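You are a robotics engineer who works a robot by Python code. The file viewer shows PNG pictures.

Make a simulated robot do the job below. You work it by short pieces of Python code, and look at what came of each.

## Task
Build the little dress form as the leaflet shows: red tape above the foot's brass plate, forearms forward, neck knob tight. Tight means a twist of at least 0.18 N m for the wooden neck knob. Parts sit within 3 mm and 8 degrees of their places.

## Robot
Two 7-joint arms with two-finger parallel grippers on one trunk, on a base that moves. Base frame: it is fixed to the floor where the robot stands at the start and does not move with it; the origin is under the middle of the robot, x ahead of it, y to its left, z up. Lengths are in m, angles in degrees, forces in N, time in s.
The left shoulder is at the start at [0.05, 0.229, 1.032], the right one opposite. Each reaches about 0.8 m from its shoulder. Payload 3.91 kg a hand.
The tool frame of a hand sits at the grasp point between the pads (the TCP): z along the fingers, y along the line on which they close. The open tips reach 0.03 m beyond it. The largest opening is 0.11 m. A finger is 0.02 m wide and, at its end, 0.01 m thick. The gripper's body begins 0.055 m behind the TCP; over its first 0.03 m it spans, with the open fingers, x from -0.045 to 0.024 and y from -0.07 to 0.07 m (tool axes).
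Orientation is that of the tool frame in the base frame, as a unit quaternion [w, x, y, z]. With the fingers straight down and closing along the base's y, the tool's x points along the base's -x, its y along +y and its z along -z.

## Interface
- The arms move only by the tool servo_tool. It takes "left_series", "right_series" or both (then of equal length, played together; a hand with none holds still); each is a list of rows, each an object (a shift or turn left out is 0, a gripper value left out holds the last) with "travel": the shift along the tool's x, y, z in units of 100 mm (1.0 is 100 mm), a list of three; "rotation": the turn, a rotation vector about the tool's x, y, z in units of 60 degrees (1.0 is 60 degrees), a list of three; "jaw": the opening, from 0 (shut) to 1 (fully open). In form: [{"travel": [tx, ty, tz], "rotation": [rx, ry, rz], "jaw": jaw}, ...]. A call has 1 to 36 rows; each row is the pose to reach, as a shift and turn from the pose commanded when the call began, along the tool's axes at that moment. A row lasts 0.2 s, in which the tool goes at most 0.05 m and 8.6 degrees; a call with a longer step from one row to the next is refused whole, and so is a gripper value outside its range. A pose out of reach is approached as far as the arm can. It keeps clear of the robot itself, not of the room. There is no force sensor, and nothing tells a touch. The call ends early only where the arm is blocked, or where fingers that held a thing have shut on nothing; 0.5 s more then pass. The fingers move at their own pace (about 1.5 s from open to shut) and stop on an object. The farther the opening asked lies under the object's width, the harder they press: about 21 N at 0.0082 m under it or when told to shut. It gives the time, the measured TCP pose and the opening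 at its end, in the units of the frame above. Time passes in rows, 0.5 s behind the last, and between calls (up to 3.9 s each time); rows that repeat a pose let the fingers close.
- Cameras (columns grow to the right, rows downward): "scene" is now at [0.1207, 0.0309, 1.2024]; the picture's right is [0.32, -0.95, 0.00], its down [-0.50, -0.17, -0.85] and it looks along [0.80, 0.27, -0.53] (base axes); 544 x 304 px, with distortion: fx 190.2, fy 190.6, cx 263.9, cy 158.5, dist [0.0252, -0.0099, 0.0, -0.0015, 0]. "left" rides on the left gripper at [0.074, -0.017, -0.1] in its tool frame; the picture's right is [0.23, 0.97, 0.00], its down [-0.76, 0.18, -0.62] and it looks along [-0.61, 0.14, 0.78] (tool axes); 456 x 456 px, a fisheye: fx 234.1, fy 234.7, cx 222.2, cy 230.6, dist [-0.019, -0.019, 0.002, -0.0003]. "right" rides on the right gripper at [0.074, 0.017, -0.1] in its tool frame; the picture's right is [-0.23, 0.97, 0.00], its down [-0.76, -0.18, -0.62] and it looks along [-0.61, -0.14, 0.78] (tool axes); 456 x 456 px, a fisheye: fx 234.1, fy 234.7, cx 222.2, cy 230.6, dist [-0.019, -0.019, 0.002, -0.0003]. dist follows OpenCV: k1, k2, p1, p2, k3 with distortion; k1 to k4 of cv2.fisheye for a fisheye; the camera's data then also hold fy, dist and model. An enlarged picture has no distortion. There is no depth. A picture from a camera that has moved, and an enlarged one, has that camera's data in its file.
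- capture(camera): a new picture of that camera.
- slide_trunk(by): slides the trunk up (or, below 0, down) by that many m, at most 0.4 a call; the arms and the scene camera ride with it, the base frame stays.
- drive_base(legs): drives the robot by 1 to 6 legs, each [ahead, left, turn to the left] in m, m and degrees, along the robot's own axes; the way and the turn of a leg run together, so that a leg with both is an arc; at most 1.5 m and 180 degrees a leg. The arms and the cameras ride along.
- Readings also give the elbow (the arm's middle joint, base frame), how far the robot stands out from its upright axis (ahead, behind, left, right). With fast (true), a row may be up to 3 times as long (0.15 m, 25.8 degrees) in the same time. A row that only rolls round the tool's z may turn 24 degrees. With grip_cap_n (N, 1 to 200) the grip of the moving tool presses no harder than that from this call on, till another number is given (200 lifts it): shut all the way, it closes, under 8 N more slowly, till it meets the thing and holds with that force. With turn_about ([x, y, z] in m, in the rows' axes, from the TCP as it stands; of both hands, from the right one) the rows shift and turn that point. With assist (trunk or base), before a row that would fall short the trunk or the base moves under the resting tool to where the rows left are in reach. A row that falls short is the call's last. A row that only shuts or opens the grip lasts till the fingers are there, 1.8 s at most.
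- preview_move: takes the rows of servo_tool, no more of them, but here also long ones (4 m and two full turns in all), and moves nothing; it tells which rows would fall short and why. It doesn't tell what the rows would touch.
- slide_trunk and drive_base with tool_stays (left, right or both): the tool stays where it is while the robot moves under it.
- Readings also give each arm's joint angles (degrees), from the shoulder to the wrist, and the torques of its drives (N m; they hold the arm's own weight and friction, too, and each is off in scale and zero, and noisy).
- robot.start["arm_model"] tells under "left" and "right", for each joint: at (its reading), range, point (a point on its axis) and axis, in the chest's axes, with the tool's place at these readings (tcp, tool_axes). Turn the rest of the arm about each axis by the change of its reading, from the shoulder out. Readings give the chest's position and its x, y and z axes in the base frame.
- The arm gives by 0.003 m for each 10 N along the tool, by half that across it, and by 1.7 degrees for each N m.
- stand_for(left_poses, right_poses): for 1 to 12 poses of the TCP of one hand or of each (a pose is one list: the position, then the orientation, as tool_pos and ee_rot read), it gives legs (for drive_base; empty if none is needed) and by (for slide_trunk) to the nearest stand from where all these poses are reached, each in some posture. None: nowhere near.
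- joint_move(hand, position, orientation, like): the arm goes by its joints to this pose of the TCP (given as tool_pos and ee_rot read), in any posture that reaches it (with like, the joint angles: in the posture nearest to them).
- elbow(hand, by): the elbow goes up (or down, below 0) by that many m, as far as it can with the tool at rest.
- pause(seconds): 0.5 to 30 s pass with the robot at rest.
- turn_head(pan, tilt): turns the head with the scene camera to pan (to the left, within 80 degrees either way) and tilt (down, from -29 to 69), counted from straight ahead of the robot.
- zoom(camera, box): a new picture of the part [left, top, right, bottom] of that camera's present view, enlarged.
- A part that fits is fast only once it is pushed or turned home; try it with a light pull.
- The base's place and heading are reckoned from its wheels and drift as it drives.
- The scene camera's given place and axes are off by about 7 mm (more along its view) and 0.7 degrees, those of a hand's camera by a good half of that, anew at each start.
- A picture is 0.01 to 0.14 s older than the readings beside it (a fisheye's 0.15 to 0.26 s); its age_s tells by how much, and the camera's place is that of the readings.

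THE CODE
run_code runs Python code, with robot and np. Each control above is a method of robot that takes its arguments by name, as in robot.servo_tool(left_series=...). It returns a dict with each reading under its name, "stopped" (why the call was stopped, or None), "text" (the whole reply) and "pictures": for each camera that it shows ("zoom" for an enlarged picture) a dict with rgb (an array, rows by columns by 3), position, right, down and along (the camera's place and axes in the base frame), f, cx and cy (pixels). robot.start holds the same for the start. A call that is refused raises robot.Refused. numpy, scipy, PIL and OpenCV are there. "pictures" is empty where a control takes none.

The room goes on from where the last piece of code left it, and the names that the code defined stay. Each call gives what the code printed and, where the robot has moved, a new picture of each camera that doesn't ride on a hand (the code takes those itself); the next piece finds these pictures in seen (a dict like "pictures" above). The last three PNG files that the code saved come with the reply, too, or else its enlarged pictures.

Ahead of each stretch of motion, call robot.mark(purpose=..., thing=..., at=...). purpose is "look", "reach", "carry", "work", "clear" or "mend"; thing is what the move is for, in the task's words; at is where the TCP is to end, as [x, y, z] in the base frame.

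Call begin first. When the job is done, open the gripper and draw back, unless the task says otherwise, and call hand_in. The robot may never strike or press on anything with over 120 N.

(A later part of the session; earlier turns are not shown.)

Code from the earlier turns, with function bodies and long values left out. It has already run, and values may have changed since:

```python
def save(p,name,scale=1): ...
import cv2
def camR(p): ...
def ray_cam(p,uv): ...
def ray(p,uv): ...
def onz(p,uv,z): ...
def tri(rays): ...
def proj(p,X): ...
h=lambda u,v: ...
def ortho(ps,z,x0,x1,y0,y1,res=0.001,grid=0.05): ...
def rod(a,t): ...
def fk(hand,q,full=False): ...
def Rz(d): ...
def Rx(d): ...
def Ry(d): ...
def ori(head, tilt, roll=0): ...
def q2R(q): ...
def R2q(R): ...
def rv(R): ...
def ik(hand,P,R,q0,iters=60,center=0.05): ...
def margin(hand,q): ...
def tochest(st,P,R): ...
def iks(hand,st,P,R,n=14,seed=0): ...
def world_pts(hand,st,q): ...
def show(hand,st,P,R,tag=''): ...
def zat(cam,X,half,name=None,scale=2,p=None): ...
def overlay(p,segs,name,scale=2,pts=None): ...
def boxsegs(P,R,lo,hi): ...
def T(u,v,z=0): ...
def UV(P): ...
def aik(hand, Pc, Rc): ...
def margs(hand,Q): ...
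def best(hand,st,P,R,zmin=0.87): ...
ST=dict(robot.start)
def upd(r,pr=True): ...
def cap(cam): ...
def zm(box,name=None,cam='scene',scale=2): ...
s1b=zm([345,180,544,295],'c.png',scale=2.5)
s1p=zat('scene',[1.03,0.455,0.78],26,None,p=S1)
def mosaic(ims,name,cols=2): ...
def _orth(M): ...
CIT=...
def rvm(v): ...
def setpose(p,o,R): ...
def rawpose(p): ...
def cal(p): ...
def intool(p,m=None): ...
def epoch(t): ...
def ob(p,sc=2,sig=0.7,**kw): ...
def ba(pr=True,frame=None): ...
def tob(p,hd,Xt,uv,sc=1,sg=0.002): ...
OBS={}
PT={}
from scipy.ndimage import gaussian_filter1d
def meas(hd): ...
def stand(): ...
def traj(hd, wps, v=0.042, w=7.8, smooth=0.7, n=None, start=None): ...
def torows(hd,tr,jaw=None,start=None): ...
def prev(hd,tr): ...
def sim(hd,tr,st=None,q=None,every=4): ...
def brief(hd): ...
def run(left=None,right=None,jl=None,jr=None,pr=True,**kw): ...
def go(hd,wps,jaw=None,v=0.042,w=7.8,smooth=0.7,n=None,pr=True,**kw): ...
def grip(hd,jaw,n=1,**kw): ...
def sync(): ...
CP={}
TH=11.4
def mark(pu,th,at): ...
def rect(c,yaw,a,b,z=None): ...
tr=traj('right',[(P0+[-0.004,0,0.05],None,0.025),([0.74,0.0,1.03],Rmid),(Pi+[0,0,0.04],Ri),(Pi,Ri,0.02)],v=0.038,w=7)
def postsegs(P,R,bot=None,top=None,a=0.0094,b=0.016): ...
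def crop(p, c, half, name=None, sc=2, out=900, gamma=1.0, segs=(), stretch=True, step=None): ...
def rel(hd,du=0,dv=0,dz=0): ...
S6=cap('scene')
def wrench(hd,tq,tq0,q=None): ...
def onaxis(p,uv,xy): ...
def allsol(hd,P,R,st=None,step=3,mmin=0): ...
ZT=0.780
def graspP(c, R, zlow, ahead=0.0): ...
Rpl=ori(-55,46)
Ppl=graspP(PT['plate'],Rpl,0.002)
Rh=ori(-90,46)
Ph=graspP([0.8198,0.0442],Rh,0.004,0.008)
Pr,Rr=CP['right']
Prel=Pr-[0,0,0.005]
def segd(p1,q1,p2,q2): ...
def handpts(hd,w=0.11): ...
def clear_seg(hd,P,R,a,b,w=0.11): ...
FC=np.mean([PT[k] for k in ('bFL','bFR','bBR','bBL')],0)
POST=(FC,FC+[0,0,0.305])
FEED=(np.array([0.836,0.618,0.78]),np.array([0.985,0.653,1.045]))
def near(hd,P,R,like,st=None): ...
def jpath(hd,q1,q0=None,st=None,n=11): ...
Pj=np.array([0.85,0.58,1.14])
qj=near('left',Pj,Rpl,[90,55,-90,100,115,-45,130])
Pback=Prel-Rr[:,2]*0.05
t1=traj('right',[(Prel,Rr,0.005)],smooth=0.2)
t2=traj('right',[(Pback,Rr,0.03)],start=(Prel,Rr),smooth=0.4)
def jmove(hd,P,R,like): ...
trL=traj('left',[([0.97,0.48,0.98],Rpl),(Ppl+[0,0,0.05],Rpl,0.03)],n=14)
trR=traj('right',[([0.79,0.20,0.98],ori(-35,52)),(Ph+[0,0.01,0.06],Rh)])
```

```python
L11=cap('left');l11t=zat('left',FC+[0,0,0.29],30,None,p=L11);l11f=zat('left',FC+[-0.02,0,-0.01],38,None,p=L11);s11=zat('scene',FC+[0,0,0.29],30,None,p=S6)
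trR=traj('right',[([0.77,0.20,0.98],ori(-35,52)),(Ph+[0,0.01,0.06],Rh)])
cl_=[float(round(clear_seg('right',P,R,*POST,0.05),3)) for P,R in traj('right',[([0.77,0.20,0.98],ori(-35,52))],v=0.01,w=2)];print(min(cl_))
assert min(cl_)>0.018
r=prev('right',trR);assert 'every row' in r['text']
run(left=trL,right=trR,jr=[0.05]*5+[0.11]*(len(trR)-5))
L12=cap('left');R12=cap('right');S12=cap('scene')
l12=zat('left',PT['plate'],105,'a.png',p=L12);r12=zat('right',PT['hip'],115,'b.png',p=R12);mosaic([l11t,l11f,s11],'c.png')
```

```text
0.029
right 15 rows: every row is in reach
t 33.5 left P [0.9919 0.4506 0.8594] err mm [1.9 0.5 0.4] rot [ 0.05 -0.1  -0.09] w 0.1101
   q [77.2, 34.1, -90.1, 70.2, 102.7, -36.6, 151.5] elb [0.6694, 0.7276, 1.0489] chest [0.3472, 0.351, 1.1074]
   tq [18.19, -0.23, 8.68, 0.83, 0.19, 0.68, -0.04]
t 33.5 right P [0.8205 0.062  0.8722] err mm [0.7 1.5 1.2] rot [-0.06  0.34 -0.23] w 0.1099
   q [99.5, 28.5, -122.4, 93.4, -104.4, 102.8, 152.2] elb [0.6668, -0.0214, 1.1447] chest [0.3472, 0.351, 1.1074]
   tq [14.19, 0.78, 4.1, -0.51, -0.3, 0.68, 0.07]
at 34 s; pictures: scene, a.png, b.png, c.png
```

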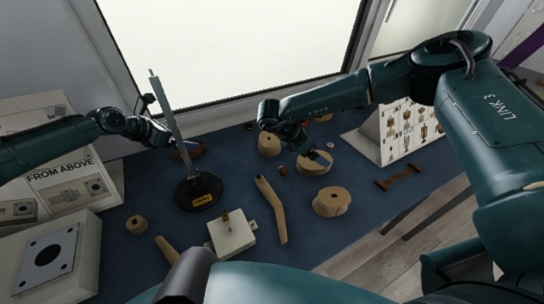

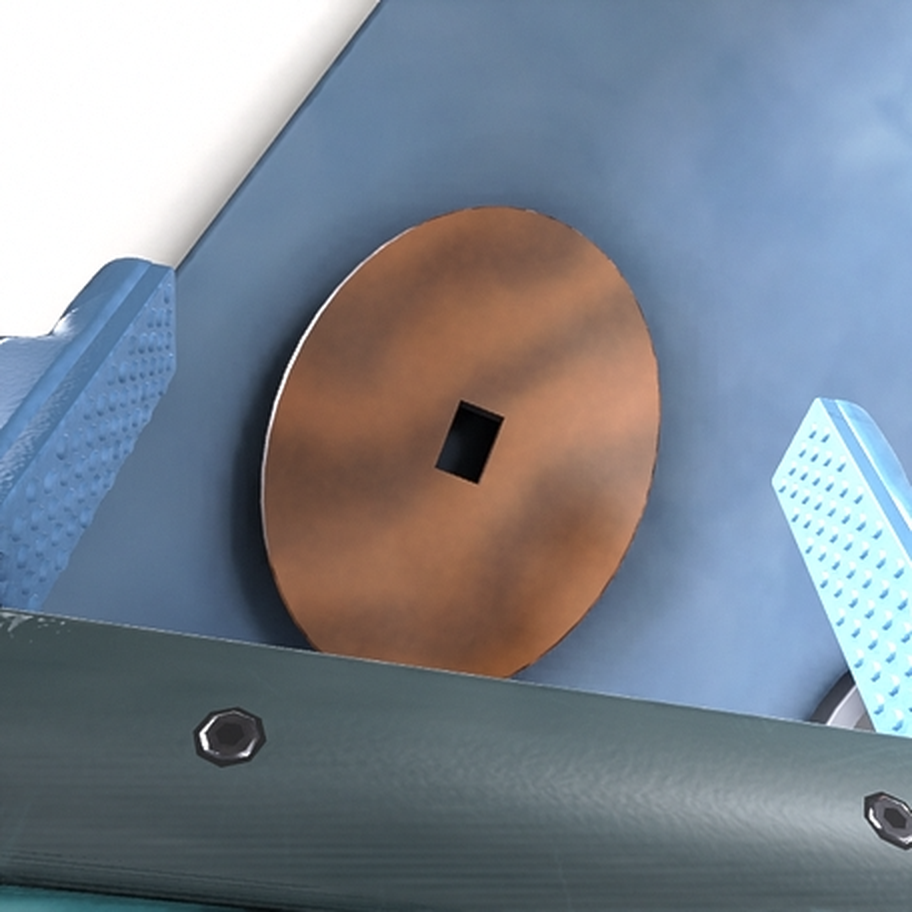

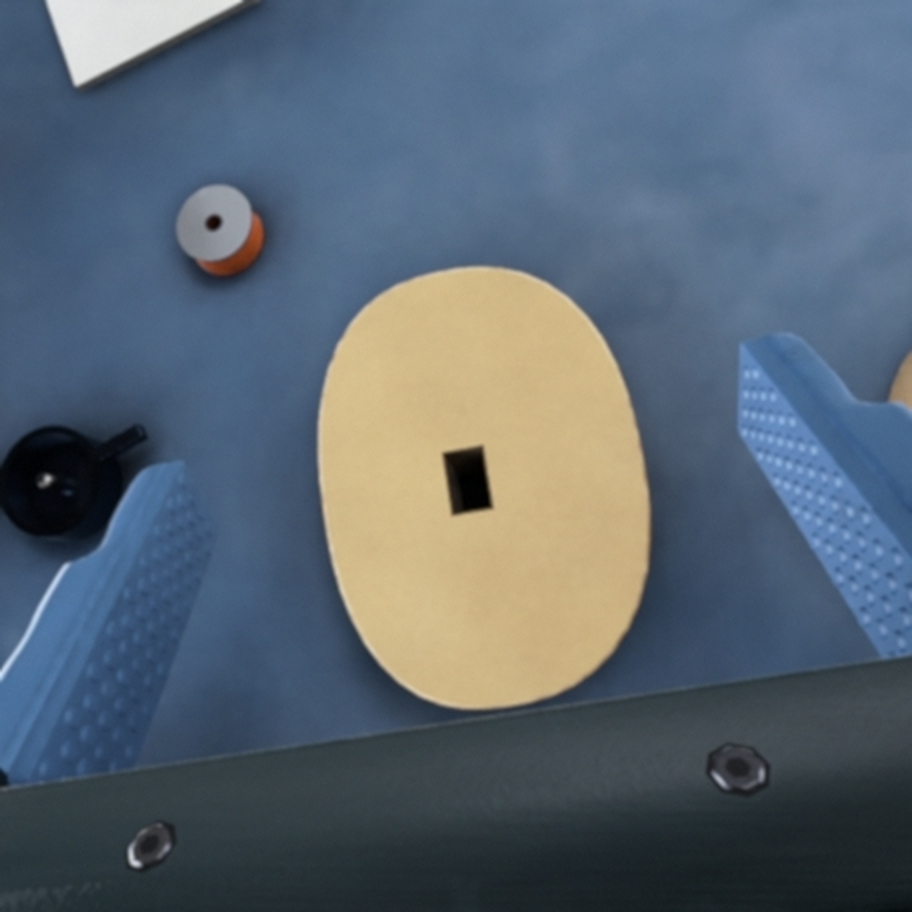

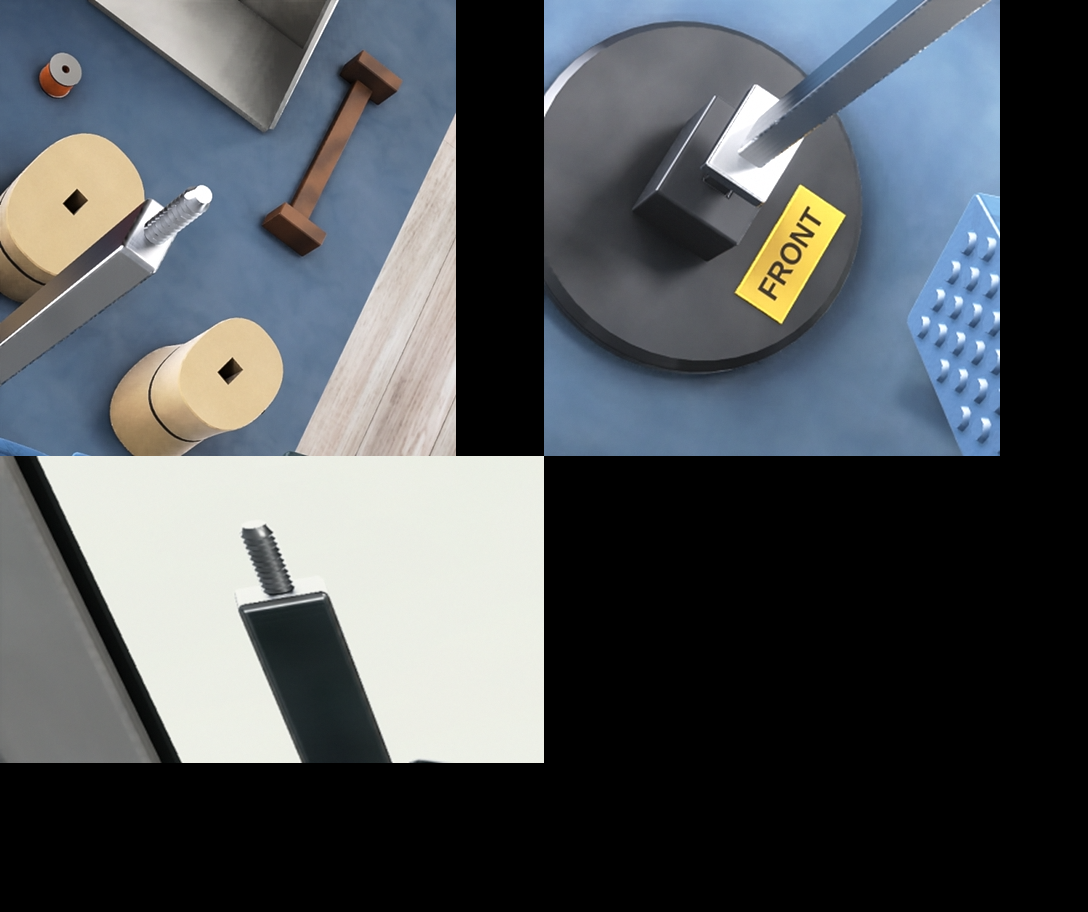

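```python
ob(l12,plate=(469.5,442.5));ob(s1p,plate=(590,383));ob(r12,hip=(468,480.5),bobbin=(213,222),leafB=(76,87))
ob(l11t,1,hip=(75.5,202),waist=(230.5,371),bobbin=(65,69),leaf=(267,131),tFL=(155,273),tBL=(124,245),tBR=(151,199),tip=(201,194))
ob(l11f,1,pFL=(783-544,324),pFR=(846-544,215),pBR=(800-544,184),pBL=(734-544,293),bBL=(633-544,207),bFL=(737-544,245),bBR=(714-544,95))
ob(s11,1,tFL=(239,606-456),tFR=(328,591-456),tBL=(234,590-456),tBR=(322,576-456),tip=(254,523-456))
s12=zat('scene',[0.81,0.47,0.79],65,'a.png',p=S12);s12h=zat('scene',[0.80,0.02,0.80],70,'b.png',p=S12)
ba()
for n in ('plate','hip','waist','p5','leaf','leafB','feed','tFL','tBL','tBR','tip','bFL','bBR','pFL'): print(n,PT[n],UV(PT[n]))
ortho([cal(l12)],PT['plate'][2],0.93,1.07,0.36,0.51,0.0002,0.02).save('c.png')
```

```text
scene [ 1.1098  1.4807 -0.0744] [-0.0432  0.3022 -0.6758]
left [-0.8738 -0.4859  0.3035] [-0.3652  0.0762  0.5704]
right [-4.8298 -2.8722  1.3448] [0.005  0.0998 0.026 ]
epochs [[-0.0045 -0.0025  0.0026]
 [ 0.     -0.      0.    ]] finger [-0.0002 -0.0017] rms 3.1984148450897423
bad [('bBL', 'left', 30.1, np.float64(37.1)), ('right', 'right', 10.4, np.float64(3.2))]
plate [1.0016 0.4353 0.7924] [1.0679 0.2287 0.7924]
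hip [0.822  0.0411 0.8123] [ 0.814  -0.1222  0.8123]
waist [0.6742 0.0624 0.8267] [ 0.6732 -0.0721  0.8267]
p5 [0.9588 0.1555 0.8144] [ 0.9706 -0.0371  0.8144]
leaf [ 0.7514 -0.1719  0.7793] [ 0.7026 -0.317   0.7793]
leafB [ 0.9374 -0.1301  0.7816] [ 0.8932 -0.3129  0.7816]
feed [0.8391 0.6149 0.7778] [0.9441 0.4369 0.7778]
tFL [0.8196 0.4197 1.1152] [0.8864 0.2494 1.1152]
tBL [0.8285 0.4214 1.1152] [0.8954 0.2493 1.1152]
tBR [0.8312 0.4063 1.1148] [0.8951 0.234  1.1148]
tip [0.8262 0.4131 1.1273] [0.8915 0.2417 1.1273]
bFL [0.8002 0.4297 0.8246] [0.8694 0.2631 0.8246]
bBR [0.8438 0.3946 0.8243] [0.9052 0.22   0.8243]
pFL [0.7626 0.4266 0.792 ] [0.8318 0.2675 0.792 ]
at 34 s; pictures: a.png, b.png, c.png
```

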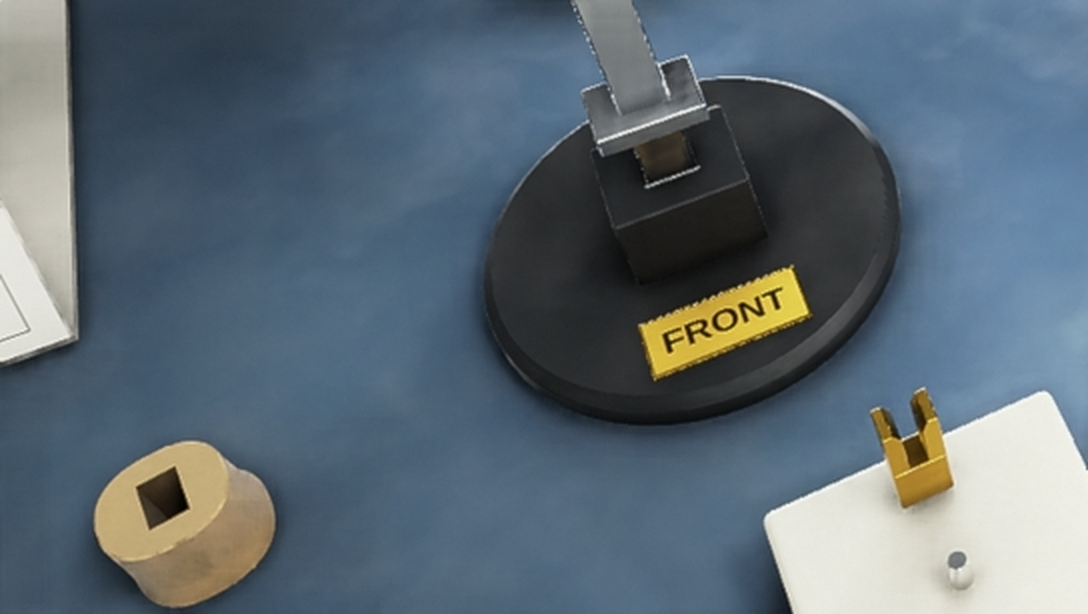

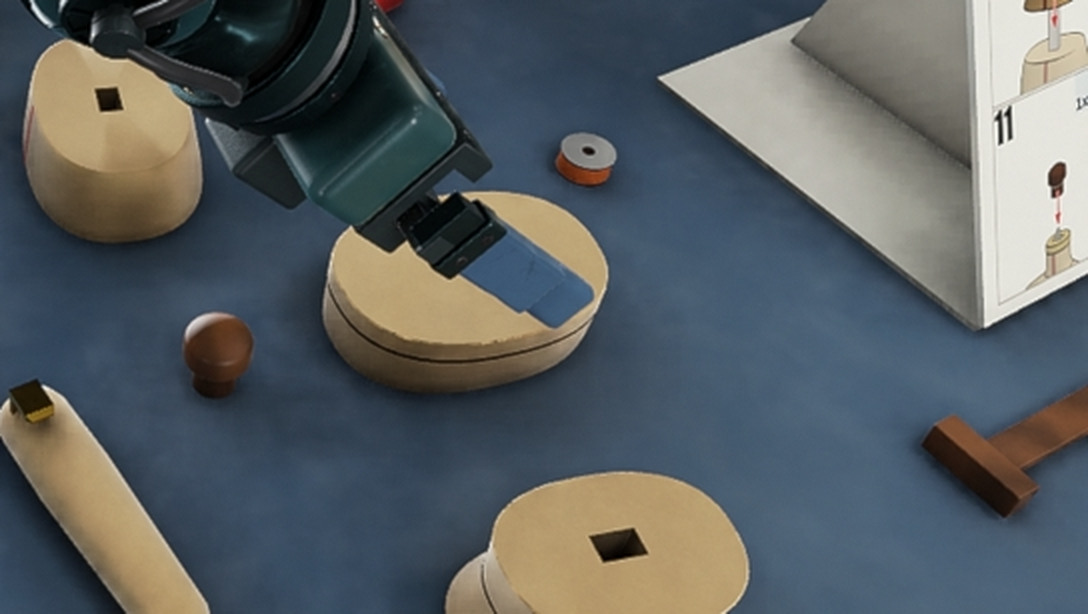

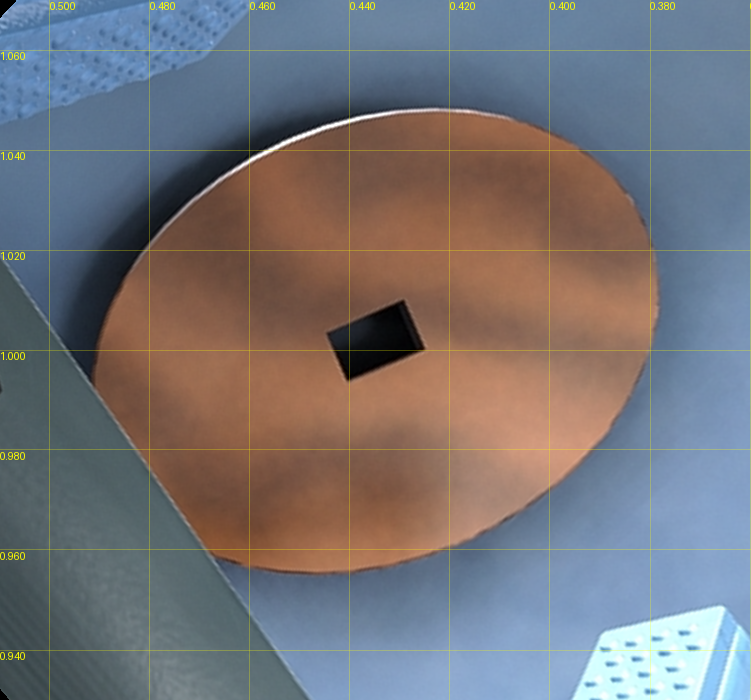

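```python
del OBS[(id(l11f),'bBL')];ba(False);print(PT['plate'],PT['leaf'],PT['feed'])
ZT=0.779
Rpl=ori(-60,46);Ppl=graspP(PT['plate'],Rpl,0.002);Ppl[2]+=PT['plate'][2]-0.7924
c1=clear_seg('left',Ppl,Rpl,*FEED);c2=segd(np.array([0.68,0.73,1.03]),Ppl-0.19*Rpl[:,2],*FEED);print(Ppl,c1,c2);assert c1>0.025 and c2>0.065
bias=meas('left')[0]-CP['left'][0]
mark('reach','plate',Ppl)
tr=traj('left',[(Ppl-0.6*bias,Rpl)],v=0.02)
run(left=tr+[tr[-1]],jl=[0.11]*len(tr)+[0.07])
L13=cap('left');l13=zat('left',PT['plate'],125,'a.png',p=L13);s13=zat('scene',PT['plate']+[0,0,0.02],40,'b.png',p=S12)
```

```text
[1.0015 0.4353 0.7927] [ 0.7514 -0.1718  0.7793] [0.8389 0.6149 0.7782]
[0.9944 0.4477 0.8083] 0.01618497933494874 0.06096593767634279
Traceback (most recent call last):
  File "code48", line 5, in <module>
    c1=clear_seg('left',Ppl,Rpl,*FEED);c2=segd(np.array([0.68,0.73,1.03]),Ppl-0.19*Rpl[:,2],*FEED);print(Ppl,c1,c2);assert c1>0.025 and c2>0.065
                                                                                                                           ^^^^^^^^^^^^^^^^^^^^^
AssertionError
at 34 s; pictures: none, as the robot has not moved
```

```python
Rpl=ori(-56,46);Ppl=graspP(PT['plate'],Rpl,0.0022)
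c1=clear_seg('left',Ppl,Rpl,*FEED);c2=segd(np.array([0.68,0.73,1.03]),Ppl-0.19*Rpl[:,2],*FEED);print(Ppl,c1,c2);assert c1>0.024 and c2>0.065
bias=meas('left')[0]-CP['left'][0]
mark('reach','plate',Ppl)
tr=traj('left',[(Ppl-0.6*bias,Rpl)],v=0.02)
run(left=tr+[tr[-1]],jl=[0.11]*len(tr)+[0.07])
L13=cap('left');l13=zat('left',PT['plate'],125,'a.png',p=L13);s13=zat('scene',PT['plate']+[0,0,0.02],40,'b.png',p=S12)
```

```text
[0.9936 0.4472 0.8082] 0.024522096190423448 0.06847420966683165
t 35.4 left P [0.9932 0.4481 0.8078] err mm [ 0.8  1.2 -0.1] rot [-0.04 -0.02 -0.14] w 0.0879
   q [70.5, 30.7, -87.3, 63.3, 104.9, -35.0, 142.6] elb [0.6688, 0.7124, 1.0165] chest [0.3472, 0.351, 1.1074]
   tq [18.85, 0.73, 7.1, 1.49, 0.03, 0.73, 0.09]
at 35 s; pictures: scene, a.png, b.png
```

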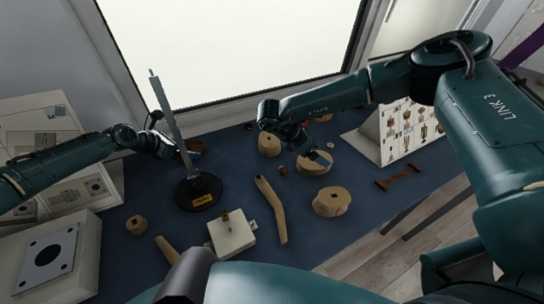

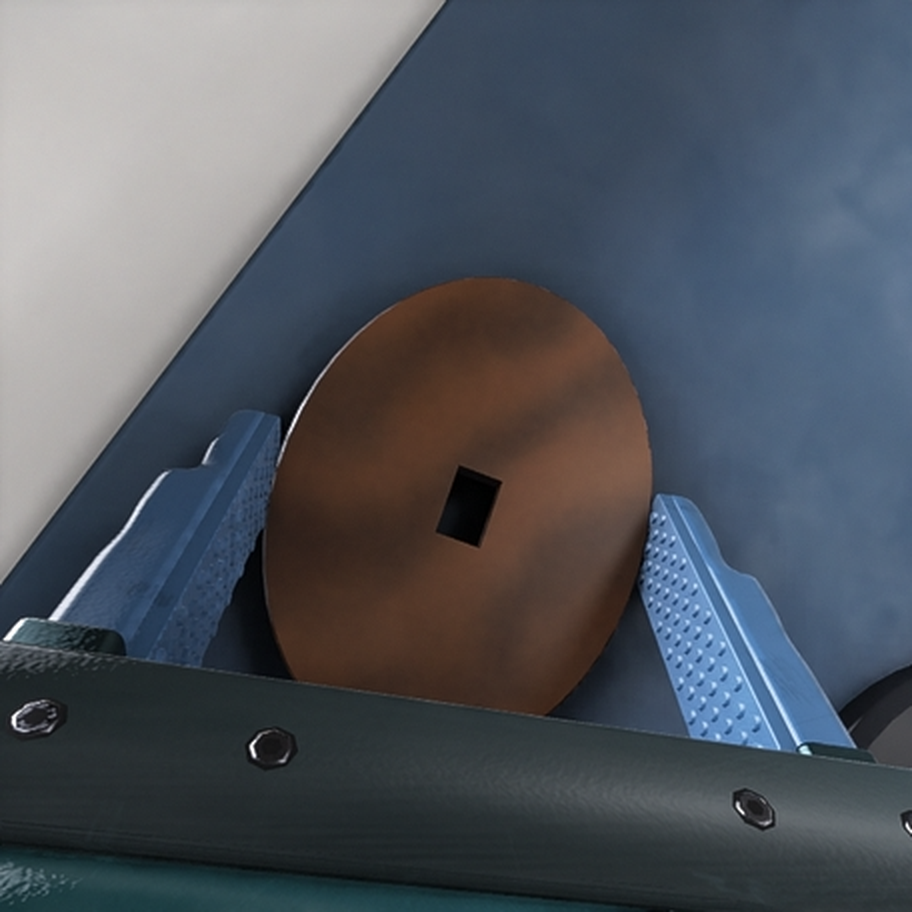

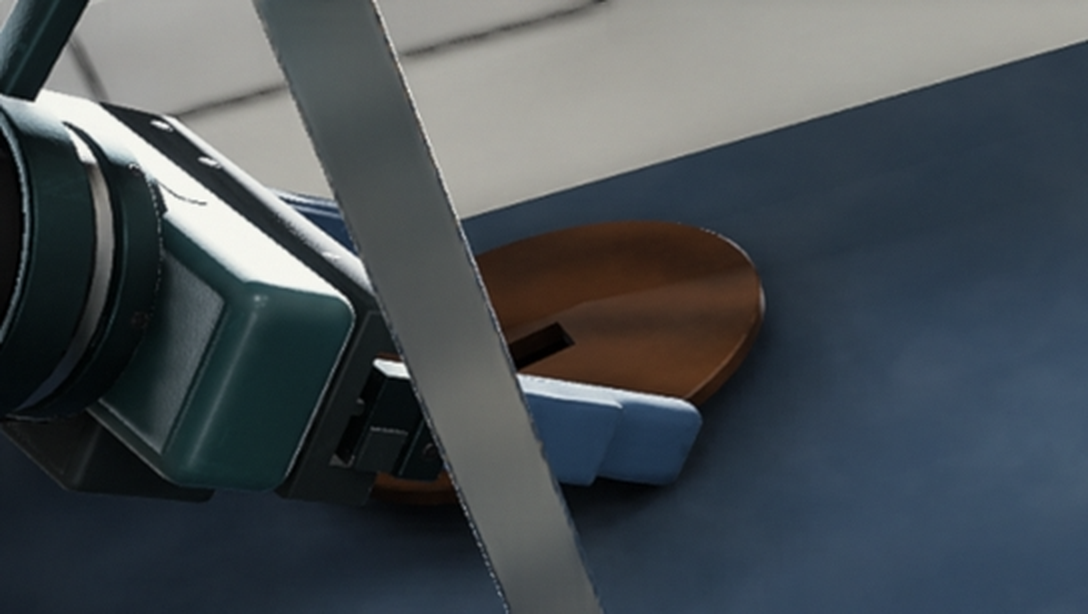

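```python
from scipy.ndimage import map_coordinates
def quad(p,cs,sc=2,rng=3.,sign=1):
    # refine the corners of a dark opening in a light face (native px out)
    g=p['rgb'].astype(float)[...,0];cs=(np.array(cs,float)+.5)/sc-.5;c0=cs.mean(0)
    for it in range(2):
        Ls=[]
        for i in range(4):
            a,b=cs[i],cs[(i+1)%4];t=(b-a)/np.linalg.norm(b-a);n=np.array([t[1],-t[0]]);n*=np.sign(n@(a-c0));ps=[]
            for s in np.linspace(.15,.85,15):
                o=np.arange(-rng,rng+.01,.1);X=a+s*(b-a)+o[:,None]*n;v=map_coordinates(g,[X[:,1],X[:,0]],order=3);d=sign*gaussian_filter1d(np.gradient(v),4);ps.append(X[d.argmax()])
            ps=np.array(ps,np.float32);vx,vy,x0,y0=cv2.fitLine(ps,cv2.DIST_HUBER,0,.01,.01).ravel();Ls.append(np.cross([x0,y0,1],[x0+vx,y0+vy,1]))
        cs=np.array([(lambda x:x[:2]/x[2])(np.cross(Ls[i-1],Ls[i])) for i in range(4)])
    return cs
def rectfit(X):
    e=[X[(i+1)%4]-X[i] for i in range(4)];a=(e[0]-e[2])/2;b=(e[1]-e[3])/2
    if np.linalg.norm(b)>np.linalg.norm(a): a,b=b,a
    la,lb=np.linalg.norm(a),np.linalg.norm(b);ya=np.degrees(np.arctan2(a[1],a[0]))%180;yb=(np.degrees(np.arctan2(b[1],b[0]))+90);yb=ya+((yb-ya+90)%180-90)
    return X.mean(0),(ya*la**2+yb*lb**2)/(la**2+lb**2),la,lb
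def handcam(p,P,R):
    q=intool(p);return setpose(p,P+R@q['position'],R@camR(q))
cs=quad(l13,[(458,465),(502,481),(480,548),(436,532)])
P,R=meas('left');c=handcam(l13,P,R);X=np.array([onz(c,uv,PT['plate'][2]) for uv in cs]);hc,hy,la,lb=rectfit(X);print(hc,hy,la,lb)
holeT=R.T@(hc-P);print(holeT)
TOP=(PT['tFL']+PT['tBR'])/2;print(TOP)
Rp=Rz(TH+90-hy)@CP['left'][1]
Pp=TOP+[0,0,0.0125+0.005+0.004]-Rp@holeT
P0=CP['left'][0]
tr=traj('left',[(P0+[-0.004,-0.003,0.06],None,0.02),([0.955,0.44,0.99],None),([0.93,0.44,Pp[2]+0.016],Rp),(Pp+[0,0,0.016],Rp,0.03),(Pp,Rp,0.01)]);prev('left',tr)
for P,R in tr: print(P+R@holeT,round(clear_seg('left',P,R,*FEED,0.09),3),round(clear_seg('left',P,R,*POST,0.09),3),round(np.linalg.norm((P+R@holeT-TOP)[:2]),3))
print('camera to post axis',clear_seg('left',Pp-[0,0,0.27],Rp,TOP-[0,0,0.24],TOP,0.09))
```

```text
[1.0018 0.4353 0.7927] 113.74888481596884 0.016857589993923488 0.010821882608437694
[-0.0001 -0.      0.0216]
[0.8254 0.4131 1.1151]
left 18 rows: every row is in reach
[1.0007 0.4337 0.7993] 0.028 0.091 0.176
[0.9995 0.4329 0.8166] 0.035 0.089 0.175
[0.9983 0.4319 0.8354] 0.044 0.088 0.174
[0.9949 0.4309 0.8587] 0.055 0.084 0.17
[0.9858 0.4297 0.8939] 0.074 0.076 0.161
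[0.9754 0.4285 0.9322] 0.094 0.067 0.151
[0.9655 0.4274 0.9706] 0.099 0.058 0.141
[0.9582 0.4268 1.0098] 0.108 0.054 0.133
[0.952  0.4265 1.0493] 0.126 0.051 0.127
[0.9458 0.4261 1.0888] 0.152 0.05 0.121
[0.9394 0.4258 1.128 ] 0.179 0.059 0.115
[0.9239 0.4243 1.1508] 0.198 0.049 0.099
[0.8968 0.4212 1.1526] 0.206 0.026 0.072
[0.8687 0.418  1.1526] 0.217 0.015 0.044
[0.8411 0.4148 1.1525] 0.23 0.027 0.016
[0.8263 0.4131 1.1481] 0.236 0.04 0.001
[0.8254 0.4131 1.1398] 0.231 0.04 0.0
[0.8254 0.4131 1.1366] 0.23 0.04 0.0
camera to post axis 0.022721429360241303
at 35 s; pictures: scene
```

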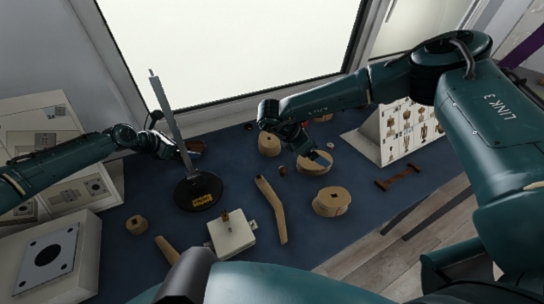

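```python
mark('carry','plate',Pp-[0,0,0.272])
run(left=tr)
L14=cap('left');l14=zat('left',TOP+[0,0,0.02],38,'a.png',p=L14);s14=zat('scene',TOP+[0,0,0.01],55,'b.png',p=S12);l14w=zat('left',PT['plate'],125,'c.png',p=L13)
```

```text
t 39.3 left P [0.821  0.427  1.1532] err mm [ 1.3 -0.4  1.5] rot [ 0.04  0.16 -0.02] w 0.0879
   q [107.8, 48.2, -79.9, 103.9, 113.7, -63.7, 172.6] elb [0.622, 0.7902, 1.1812] chest [0.3472, 0.351, 1.1078]
   tq [13.67, -0.78, 8.28, -0.96, -0.03, 0.96, 0.02]
at 39 s; pictures: scene, a.png, b.png, c.png
```

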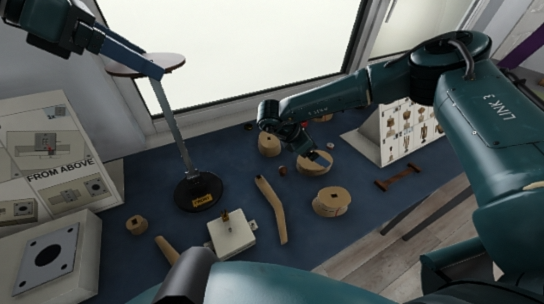

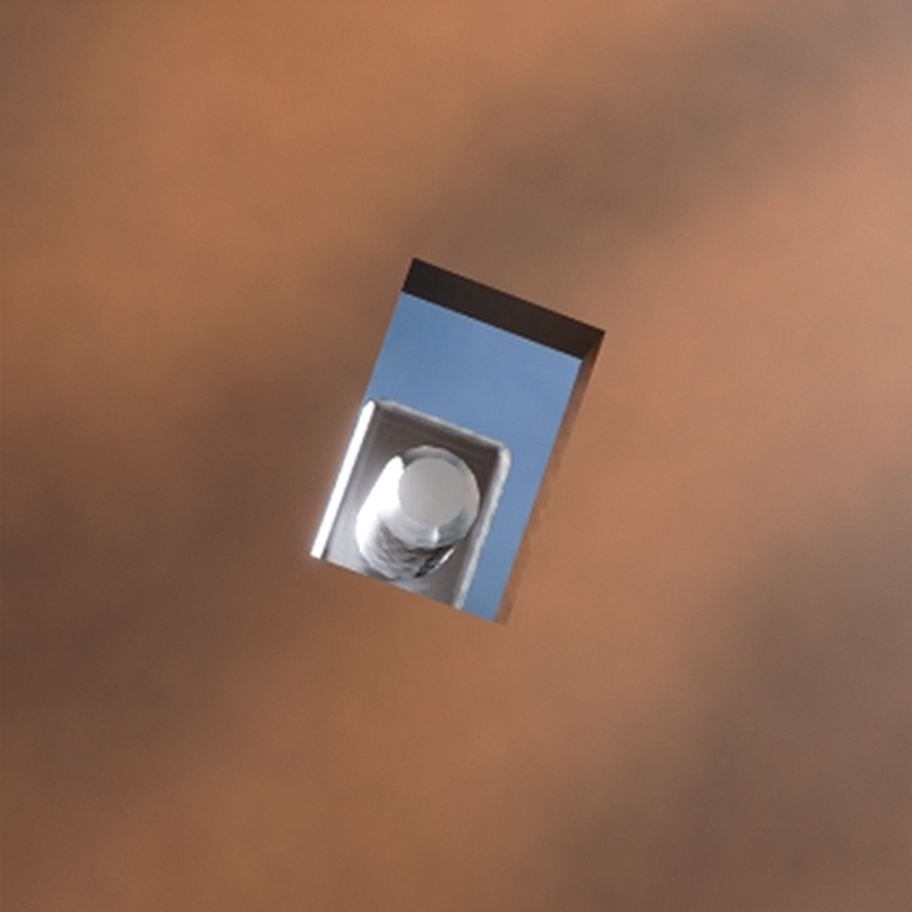

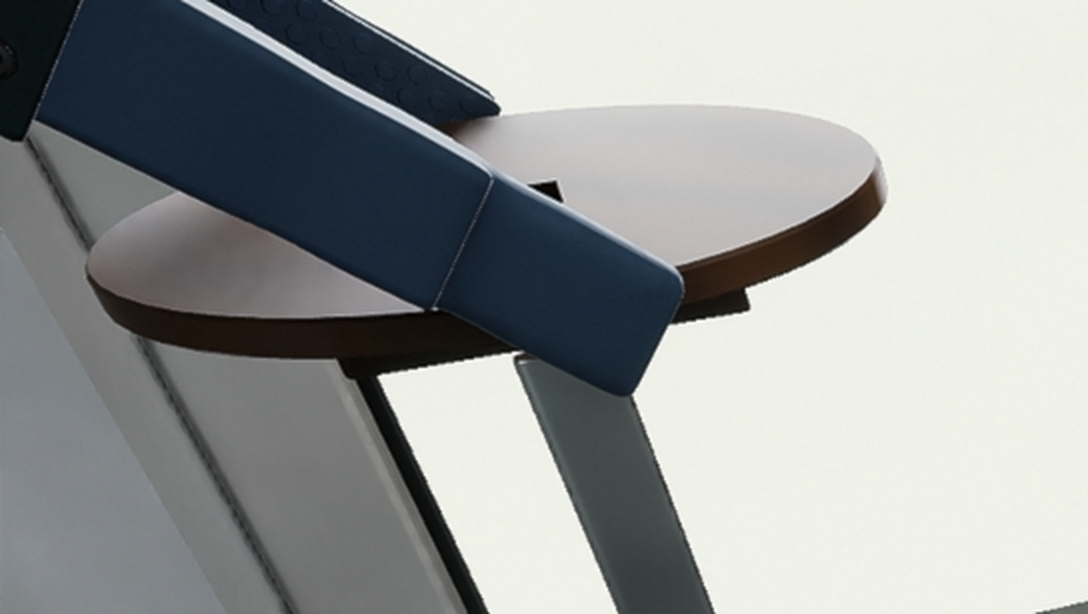

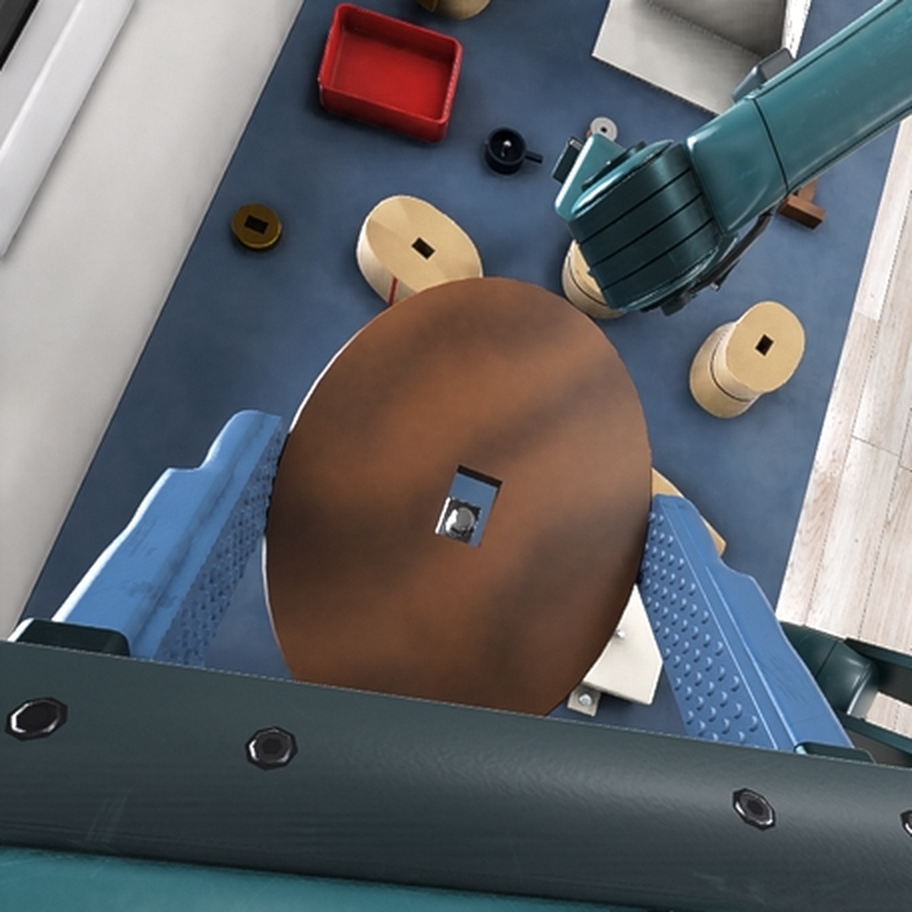

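```python
ob(l14w,p5=(423,247),waist=(764,344.5),bobbin=(603,128),leafB=(592,55),collar=(255,224));ob(s1b,2.5,collar=(78,91));ob(l14,tip=(440,492));ba()
def thru(hd,p,holeT,tip=None,cor=(),ztop=None):
    P,R=meas(hd);c=handcam(p,P,R);hc=P+R@holeT;ztop=TOP[2] if ztop is None else ztop
    print('hole',hc,'above top mm',(hc[2]-ztop)*1000)
    if tip is not None: print('tip',UV(onz(c,h(*tip),ztop+0.0123)-hc)*1000)
    for uv in cor: print('corner',UV(onz(c,h(*uv),ztop)-hc)*1000)
    return c,hc
c,hc=thru('left',l14,holeT,(440,492),[(371,395),(514,446),(463,608),(311,552)])
X=np.array([onz(c,h(*uv),hc[2]) for uv in [(414,257),(606,332),(509,626),(310,553)]]);print(rectfit(X),(X-hc)@Rz(TH)*1000)
print(PT['tFL'],PT['tip'],PT['collar'])
```

```text
scene [ 1.0043  1.6252 -0.093 ] [-0.0277  0.3154 -0.6729]
left [-0.9097 -0.2843  0.0727] [-0.3373  0.0816  0.5651]
right [-4.8092 -2.6995  1.1832] [0.0256 0.0885 0.0441]
epochs [[-0.0044 -0.0027  0.0026]
 [ 0.     -0.     -0.    ]] finger [-0.0002 -0.0019] rms 0.9035204750327436
bad [('right', 'right', 10.4, np.float64(3.2))]
hole [0.8267 0.4126 1.1381] above top mm 22.952834125682607
tip [ -1.0901   0.2698 -10.6528]
corner [  3.7933  -7.1008 -22.9528]
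corner [ -5.5319  -7.3001 -22.9528]
corner [ -5.8117   3.3663 -22.9528]
corner [  4.0363   3.3945 -22.9528]
(array([0.8264, 0.4126, 1.1381]), np.float64(101.67811864732084), np.float64(0.016890045259411006), np.float64(0.011012514415771809)) [[ 5.2253 -8.4074  0.    ]
 [-5.733  -8.3758  0.    ]
 [-5.899   8.4746  0.    ]
 [ 5.1677  8.5216  0.    ]]
[0.8194 0.4196 1.1152] [0.8259 0.413  1.1272] [1.084  0.2043 0.789 ]
at 39 s; pictures: none, as the robot has not moved
```

```python
go('left',[(rel('left',-0.65,0.35,-15.5),None,0.008)],smooth=0.4)
l15=zat('left',TOP+[0,0,0.02],38,'a.png',p=L14)
```

```text
t 40.2 left P [0.8189 0.428  1.1369] err mm [-0.1  0.4  0.7] rot [ 0.04  0.16 -0.02] w 0.0879
   q [106.1, 49.3, -80.5, 105.9, 112.3, -61.9, 172.7] elb [0.6147, 0.7953, 1.1731] chest [0.3472, 0.351, 1.1078]
   tq [13.5, -0.86, 8.39, -0.75, -0.04, 0.99, 0.05]
at 40 s; pictures: scene, a.png
```

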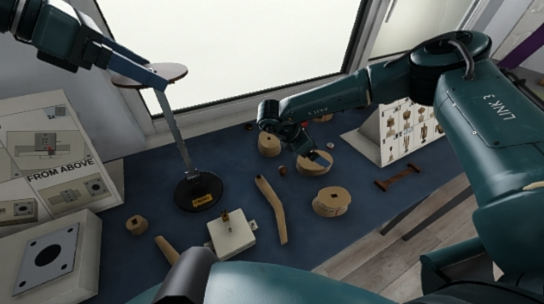

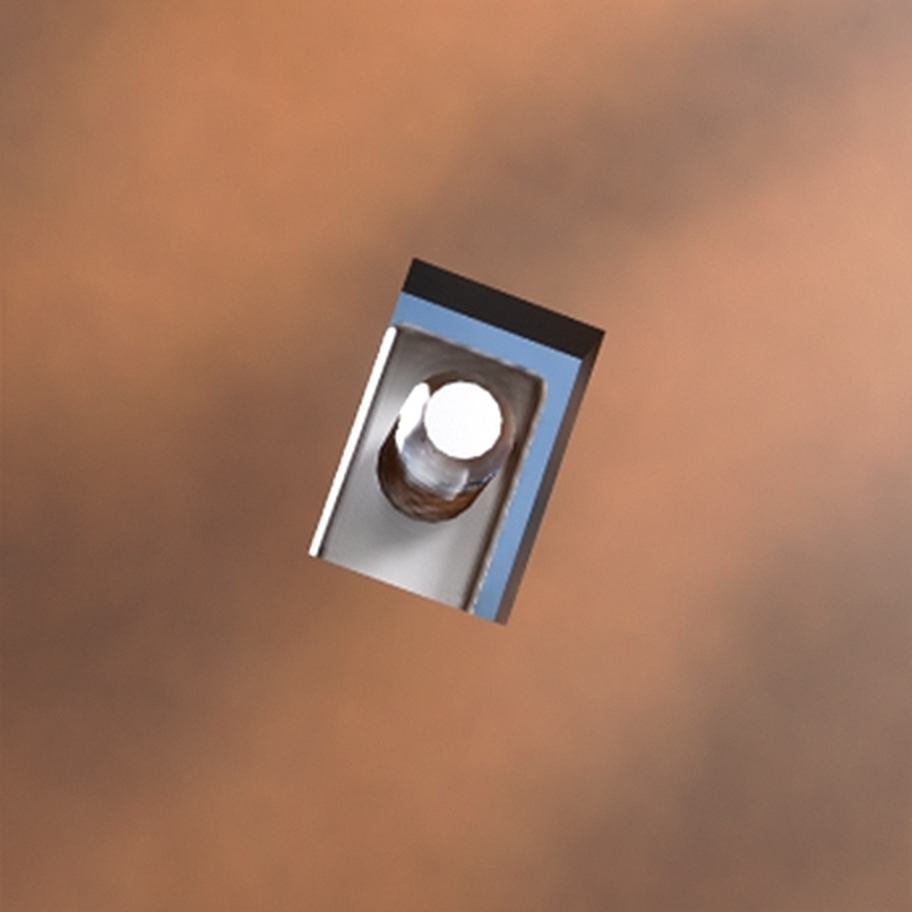

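```python
c,hc=thru('left',l15,holeT,(463,420),[(393,319),(550,376),(474,612)])
X=np.array([onz(c,h(*uv),hc[2]) for uv in [(414,257),(606,332),(509,626),(310,553)]]);print((X-hc)@Rz(TH)*1000)
print(onaxis(c,h(582,360),X[1])[0]-X[1])
```

```text
hole [0.8246 0.4136 1.1218] above top mm 6.652834125682627
tip [0.4194 0.5881 5.6472]
corner [ 4.8573 -6.9322 -6.6528]
corner [-4.4058 -7.1102 -6.6528]
corner [-4.6744  6.9572 -6.6528]
[[ 5.2253 -8.4074  0.    ]
 [-5.733  -8.3758  0.    ]
 [-5.899   8.4746  0.    ]
 [ 5.1677  8.5216  0.    ]]
[ 0.     -0.     -0.0059]
at 40 s; pictures: none, as the robot has not moved
```

```python
go('left',[(rel('left',0.55,0.6,0),None,0.002),(rel('left',0.55,0.6,-5),None,0.003)],smooth=0.2)
l16=zat('left',TOP+[0,0,0.02],38,'a.png',p=L14)
```

```text
t 41.2 left P [0.8208 0.4284 1.1313] err mm [1.4 0.1 0.1] rot [-0.02  0.07  0.01] w 0.0879
   q [105.5, 49.6, -80.7, 106.3, 111.8, -61.4, 172.5] elb [0.6155, 0.7955, 1.1689] chest [0.3472, 0.351, 1.1078]
   tq [13.32, -0.74, 8.48, -0.6, 0.0, 1.0, 0.0]
at 41 s; pictures: scene, a.png
```

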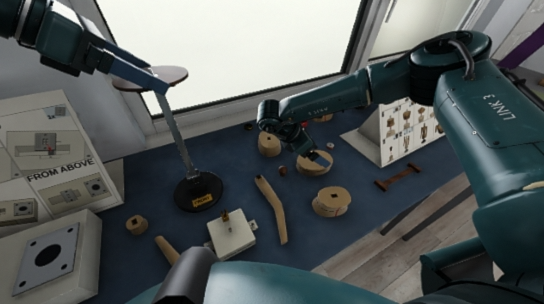

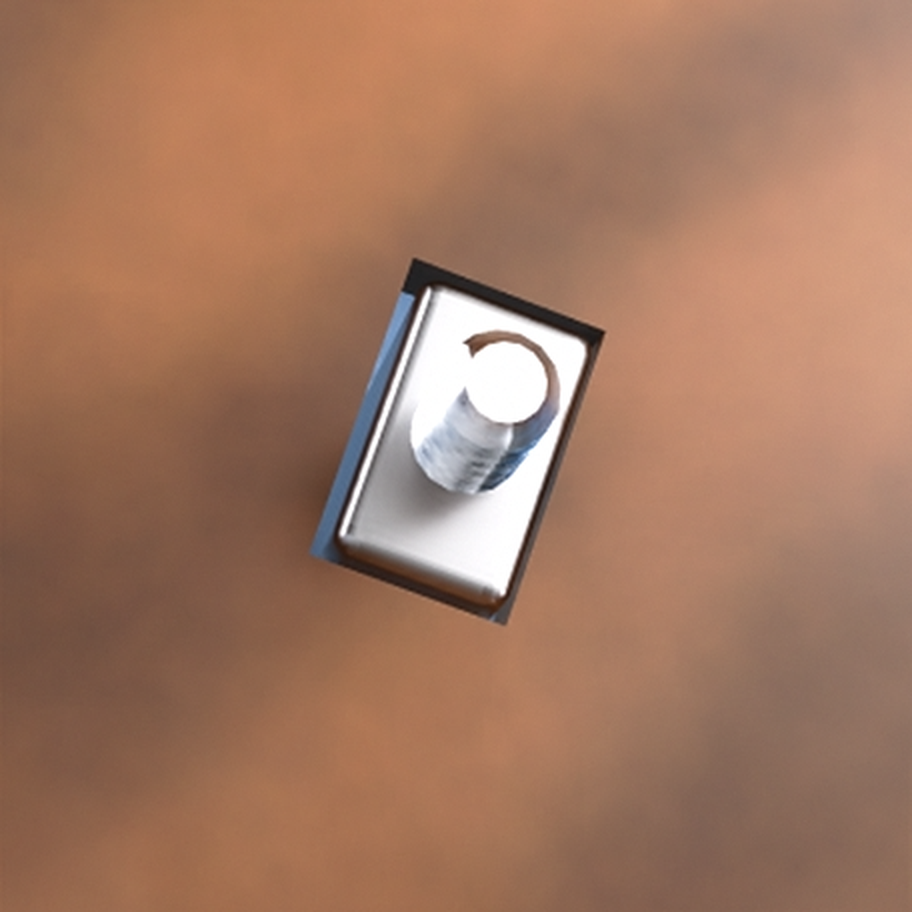

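```python
tqa=ST['left_joint torques']
go('left',[(rel('left',-2.3,0,-190),None,0.025)],smooth=1.0)
l17=zat('left',TOP+[0,0,0.02],38,'a.png',p=L14);s17=zat('scene',TOP+[0,0,-0.22],70,'b.png',p=S12);s17t=zat('scene',FC+[0,0,0.29],30,None,p=S6);mosaic([s11,s17t],'c.png')
```

```text
t 43.5 left P [0.8176 0.4277 0.9411] err mm [ 0.4 -0.2 -0.1] rot [ 0.04  0.16 -0.02] w 0.0879
   q [87.3, 53.2, -93.5, 113.9, 93.1, -39.9, 170.6] elb [0.61, 0.8104, 1.0983] chest [0.3473, 0.3513, 1.108]
   tq [13.73, 0.19, 8.99, 0.81, -0.05, 0.97, 0.05]
at 44 s; pictures: scene, a.png, b.png, c.png
```

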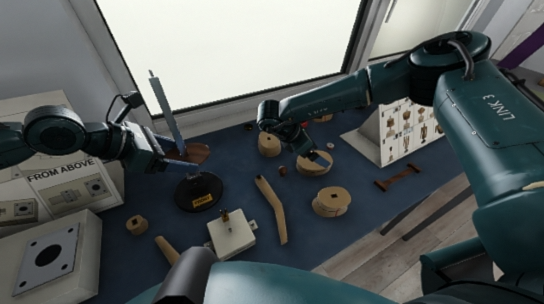

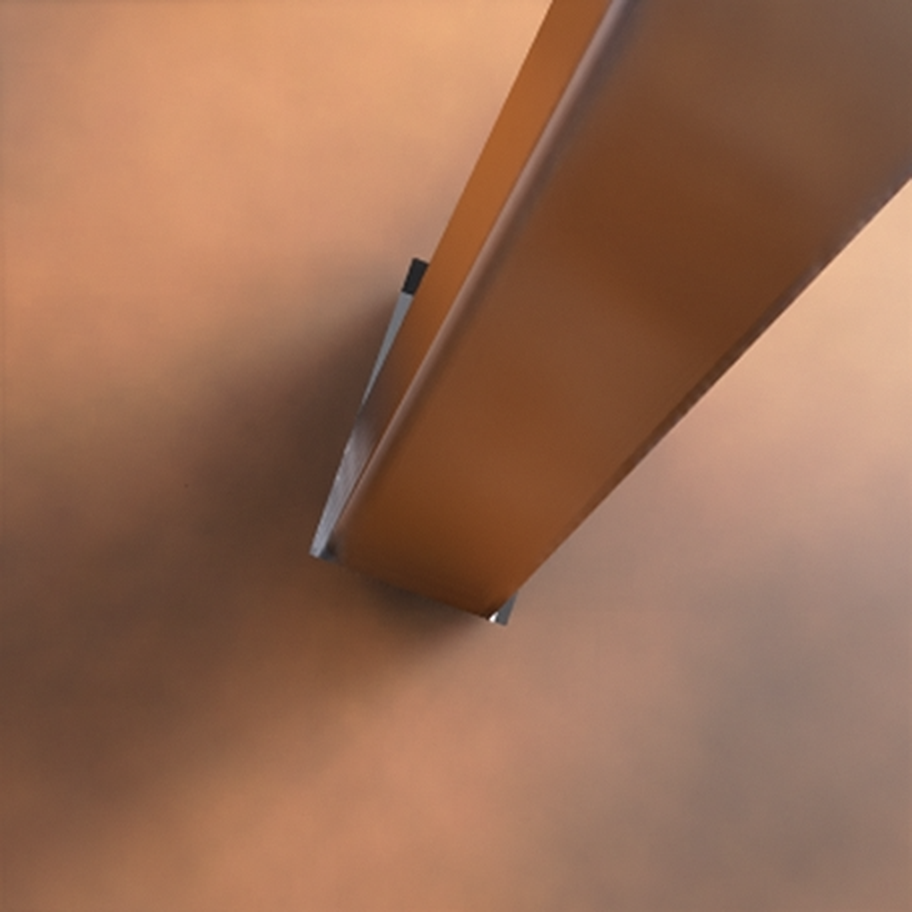

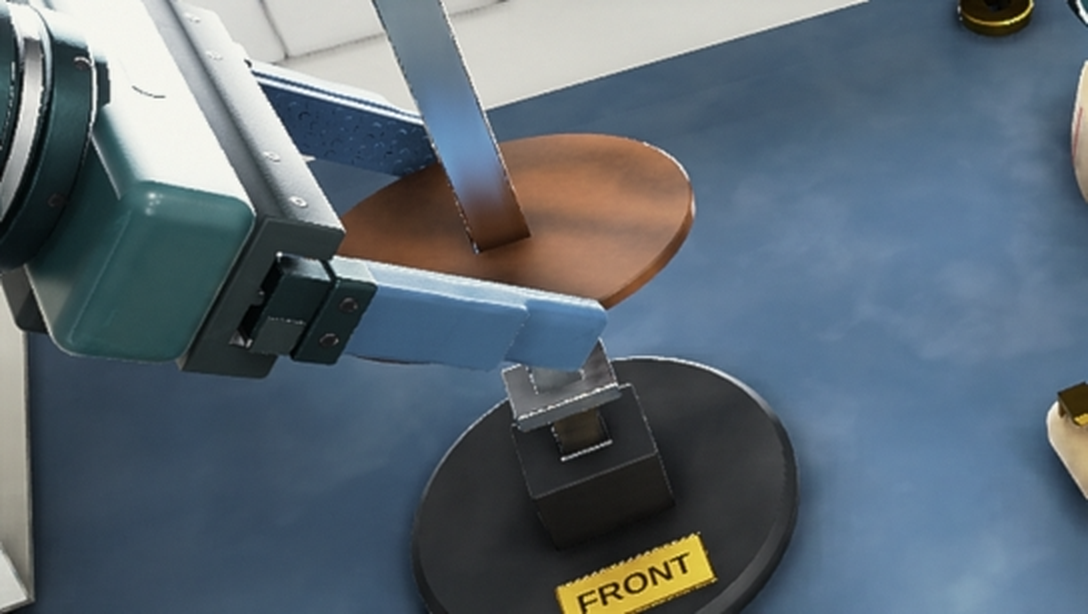

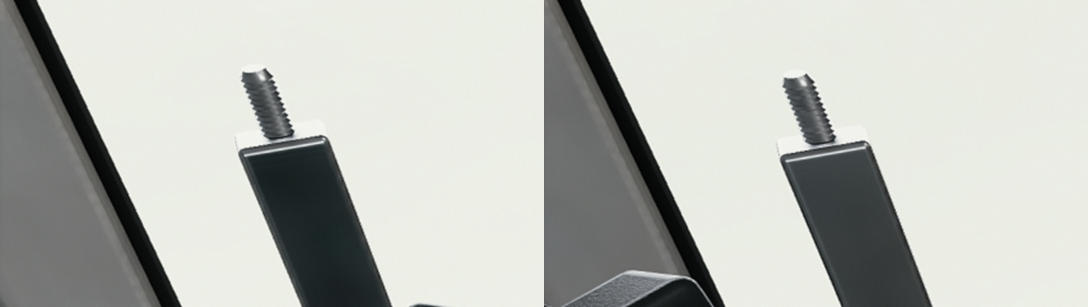

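```python
tqa=ST['left_joint torques']
go('left',[(rel('left',-0.4,0,-52),None,0.02),(rel('left',-0.4,0,-60.5),None,0.005)],smooth=0.5)
print(wrench('left',ST['left_joint torques'],tqa))
l18=zat('left',TOP+[0,0,0.02],38,'a.png',p=L14);s18=zat('scene',TOP+[0,0,-0.22],70,'b.png',p=S12)
```

```text
t 45.1 left P [0.8166 0.4274 0.8806] err mm [-0.2 -0.4 -0.1] rot [-0.02  0.07  0.01] w 0.0879
   q [80.1, 52.1, -96.1, 111.6, 86.9, -33.8, 169.3] elb [0.6146, 0.8057, 1.0713] chest [0.3473, 0.3513, 1.108]
   tq [13.17, 0.04, 8.49, 1.0, 0.0, 0.91, -0.01]
[-0.3185 -0.6958 -1.0351]
at 45 s; pictures: scene, a.png, b.png
```

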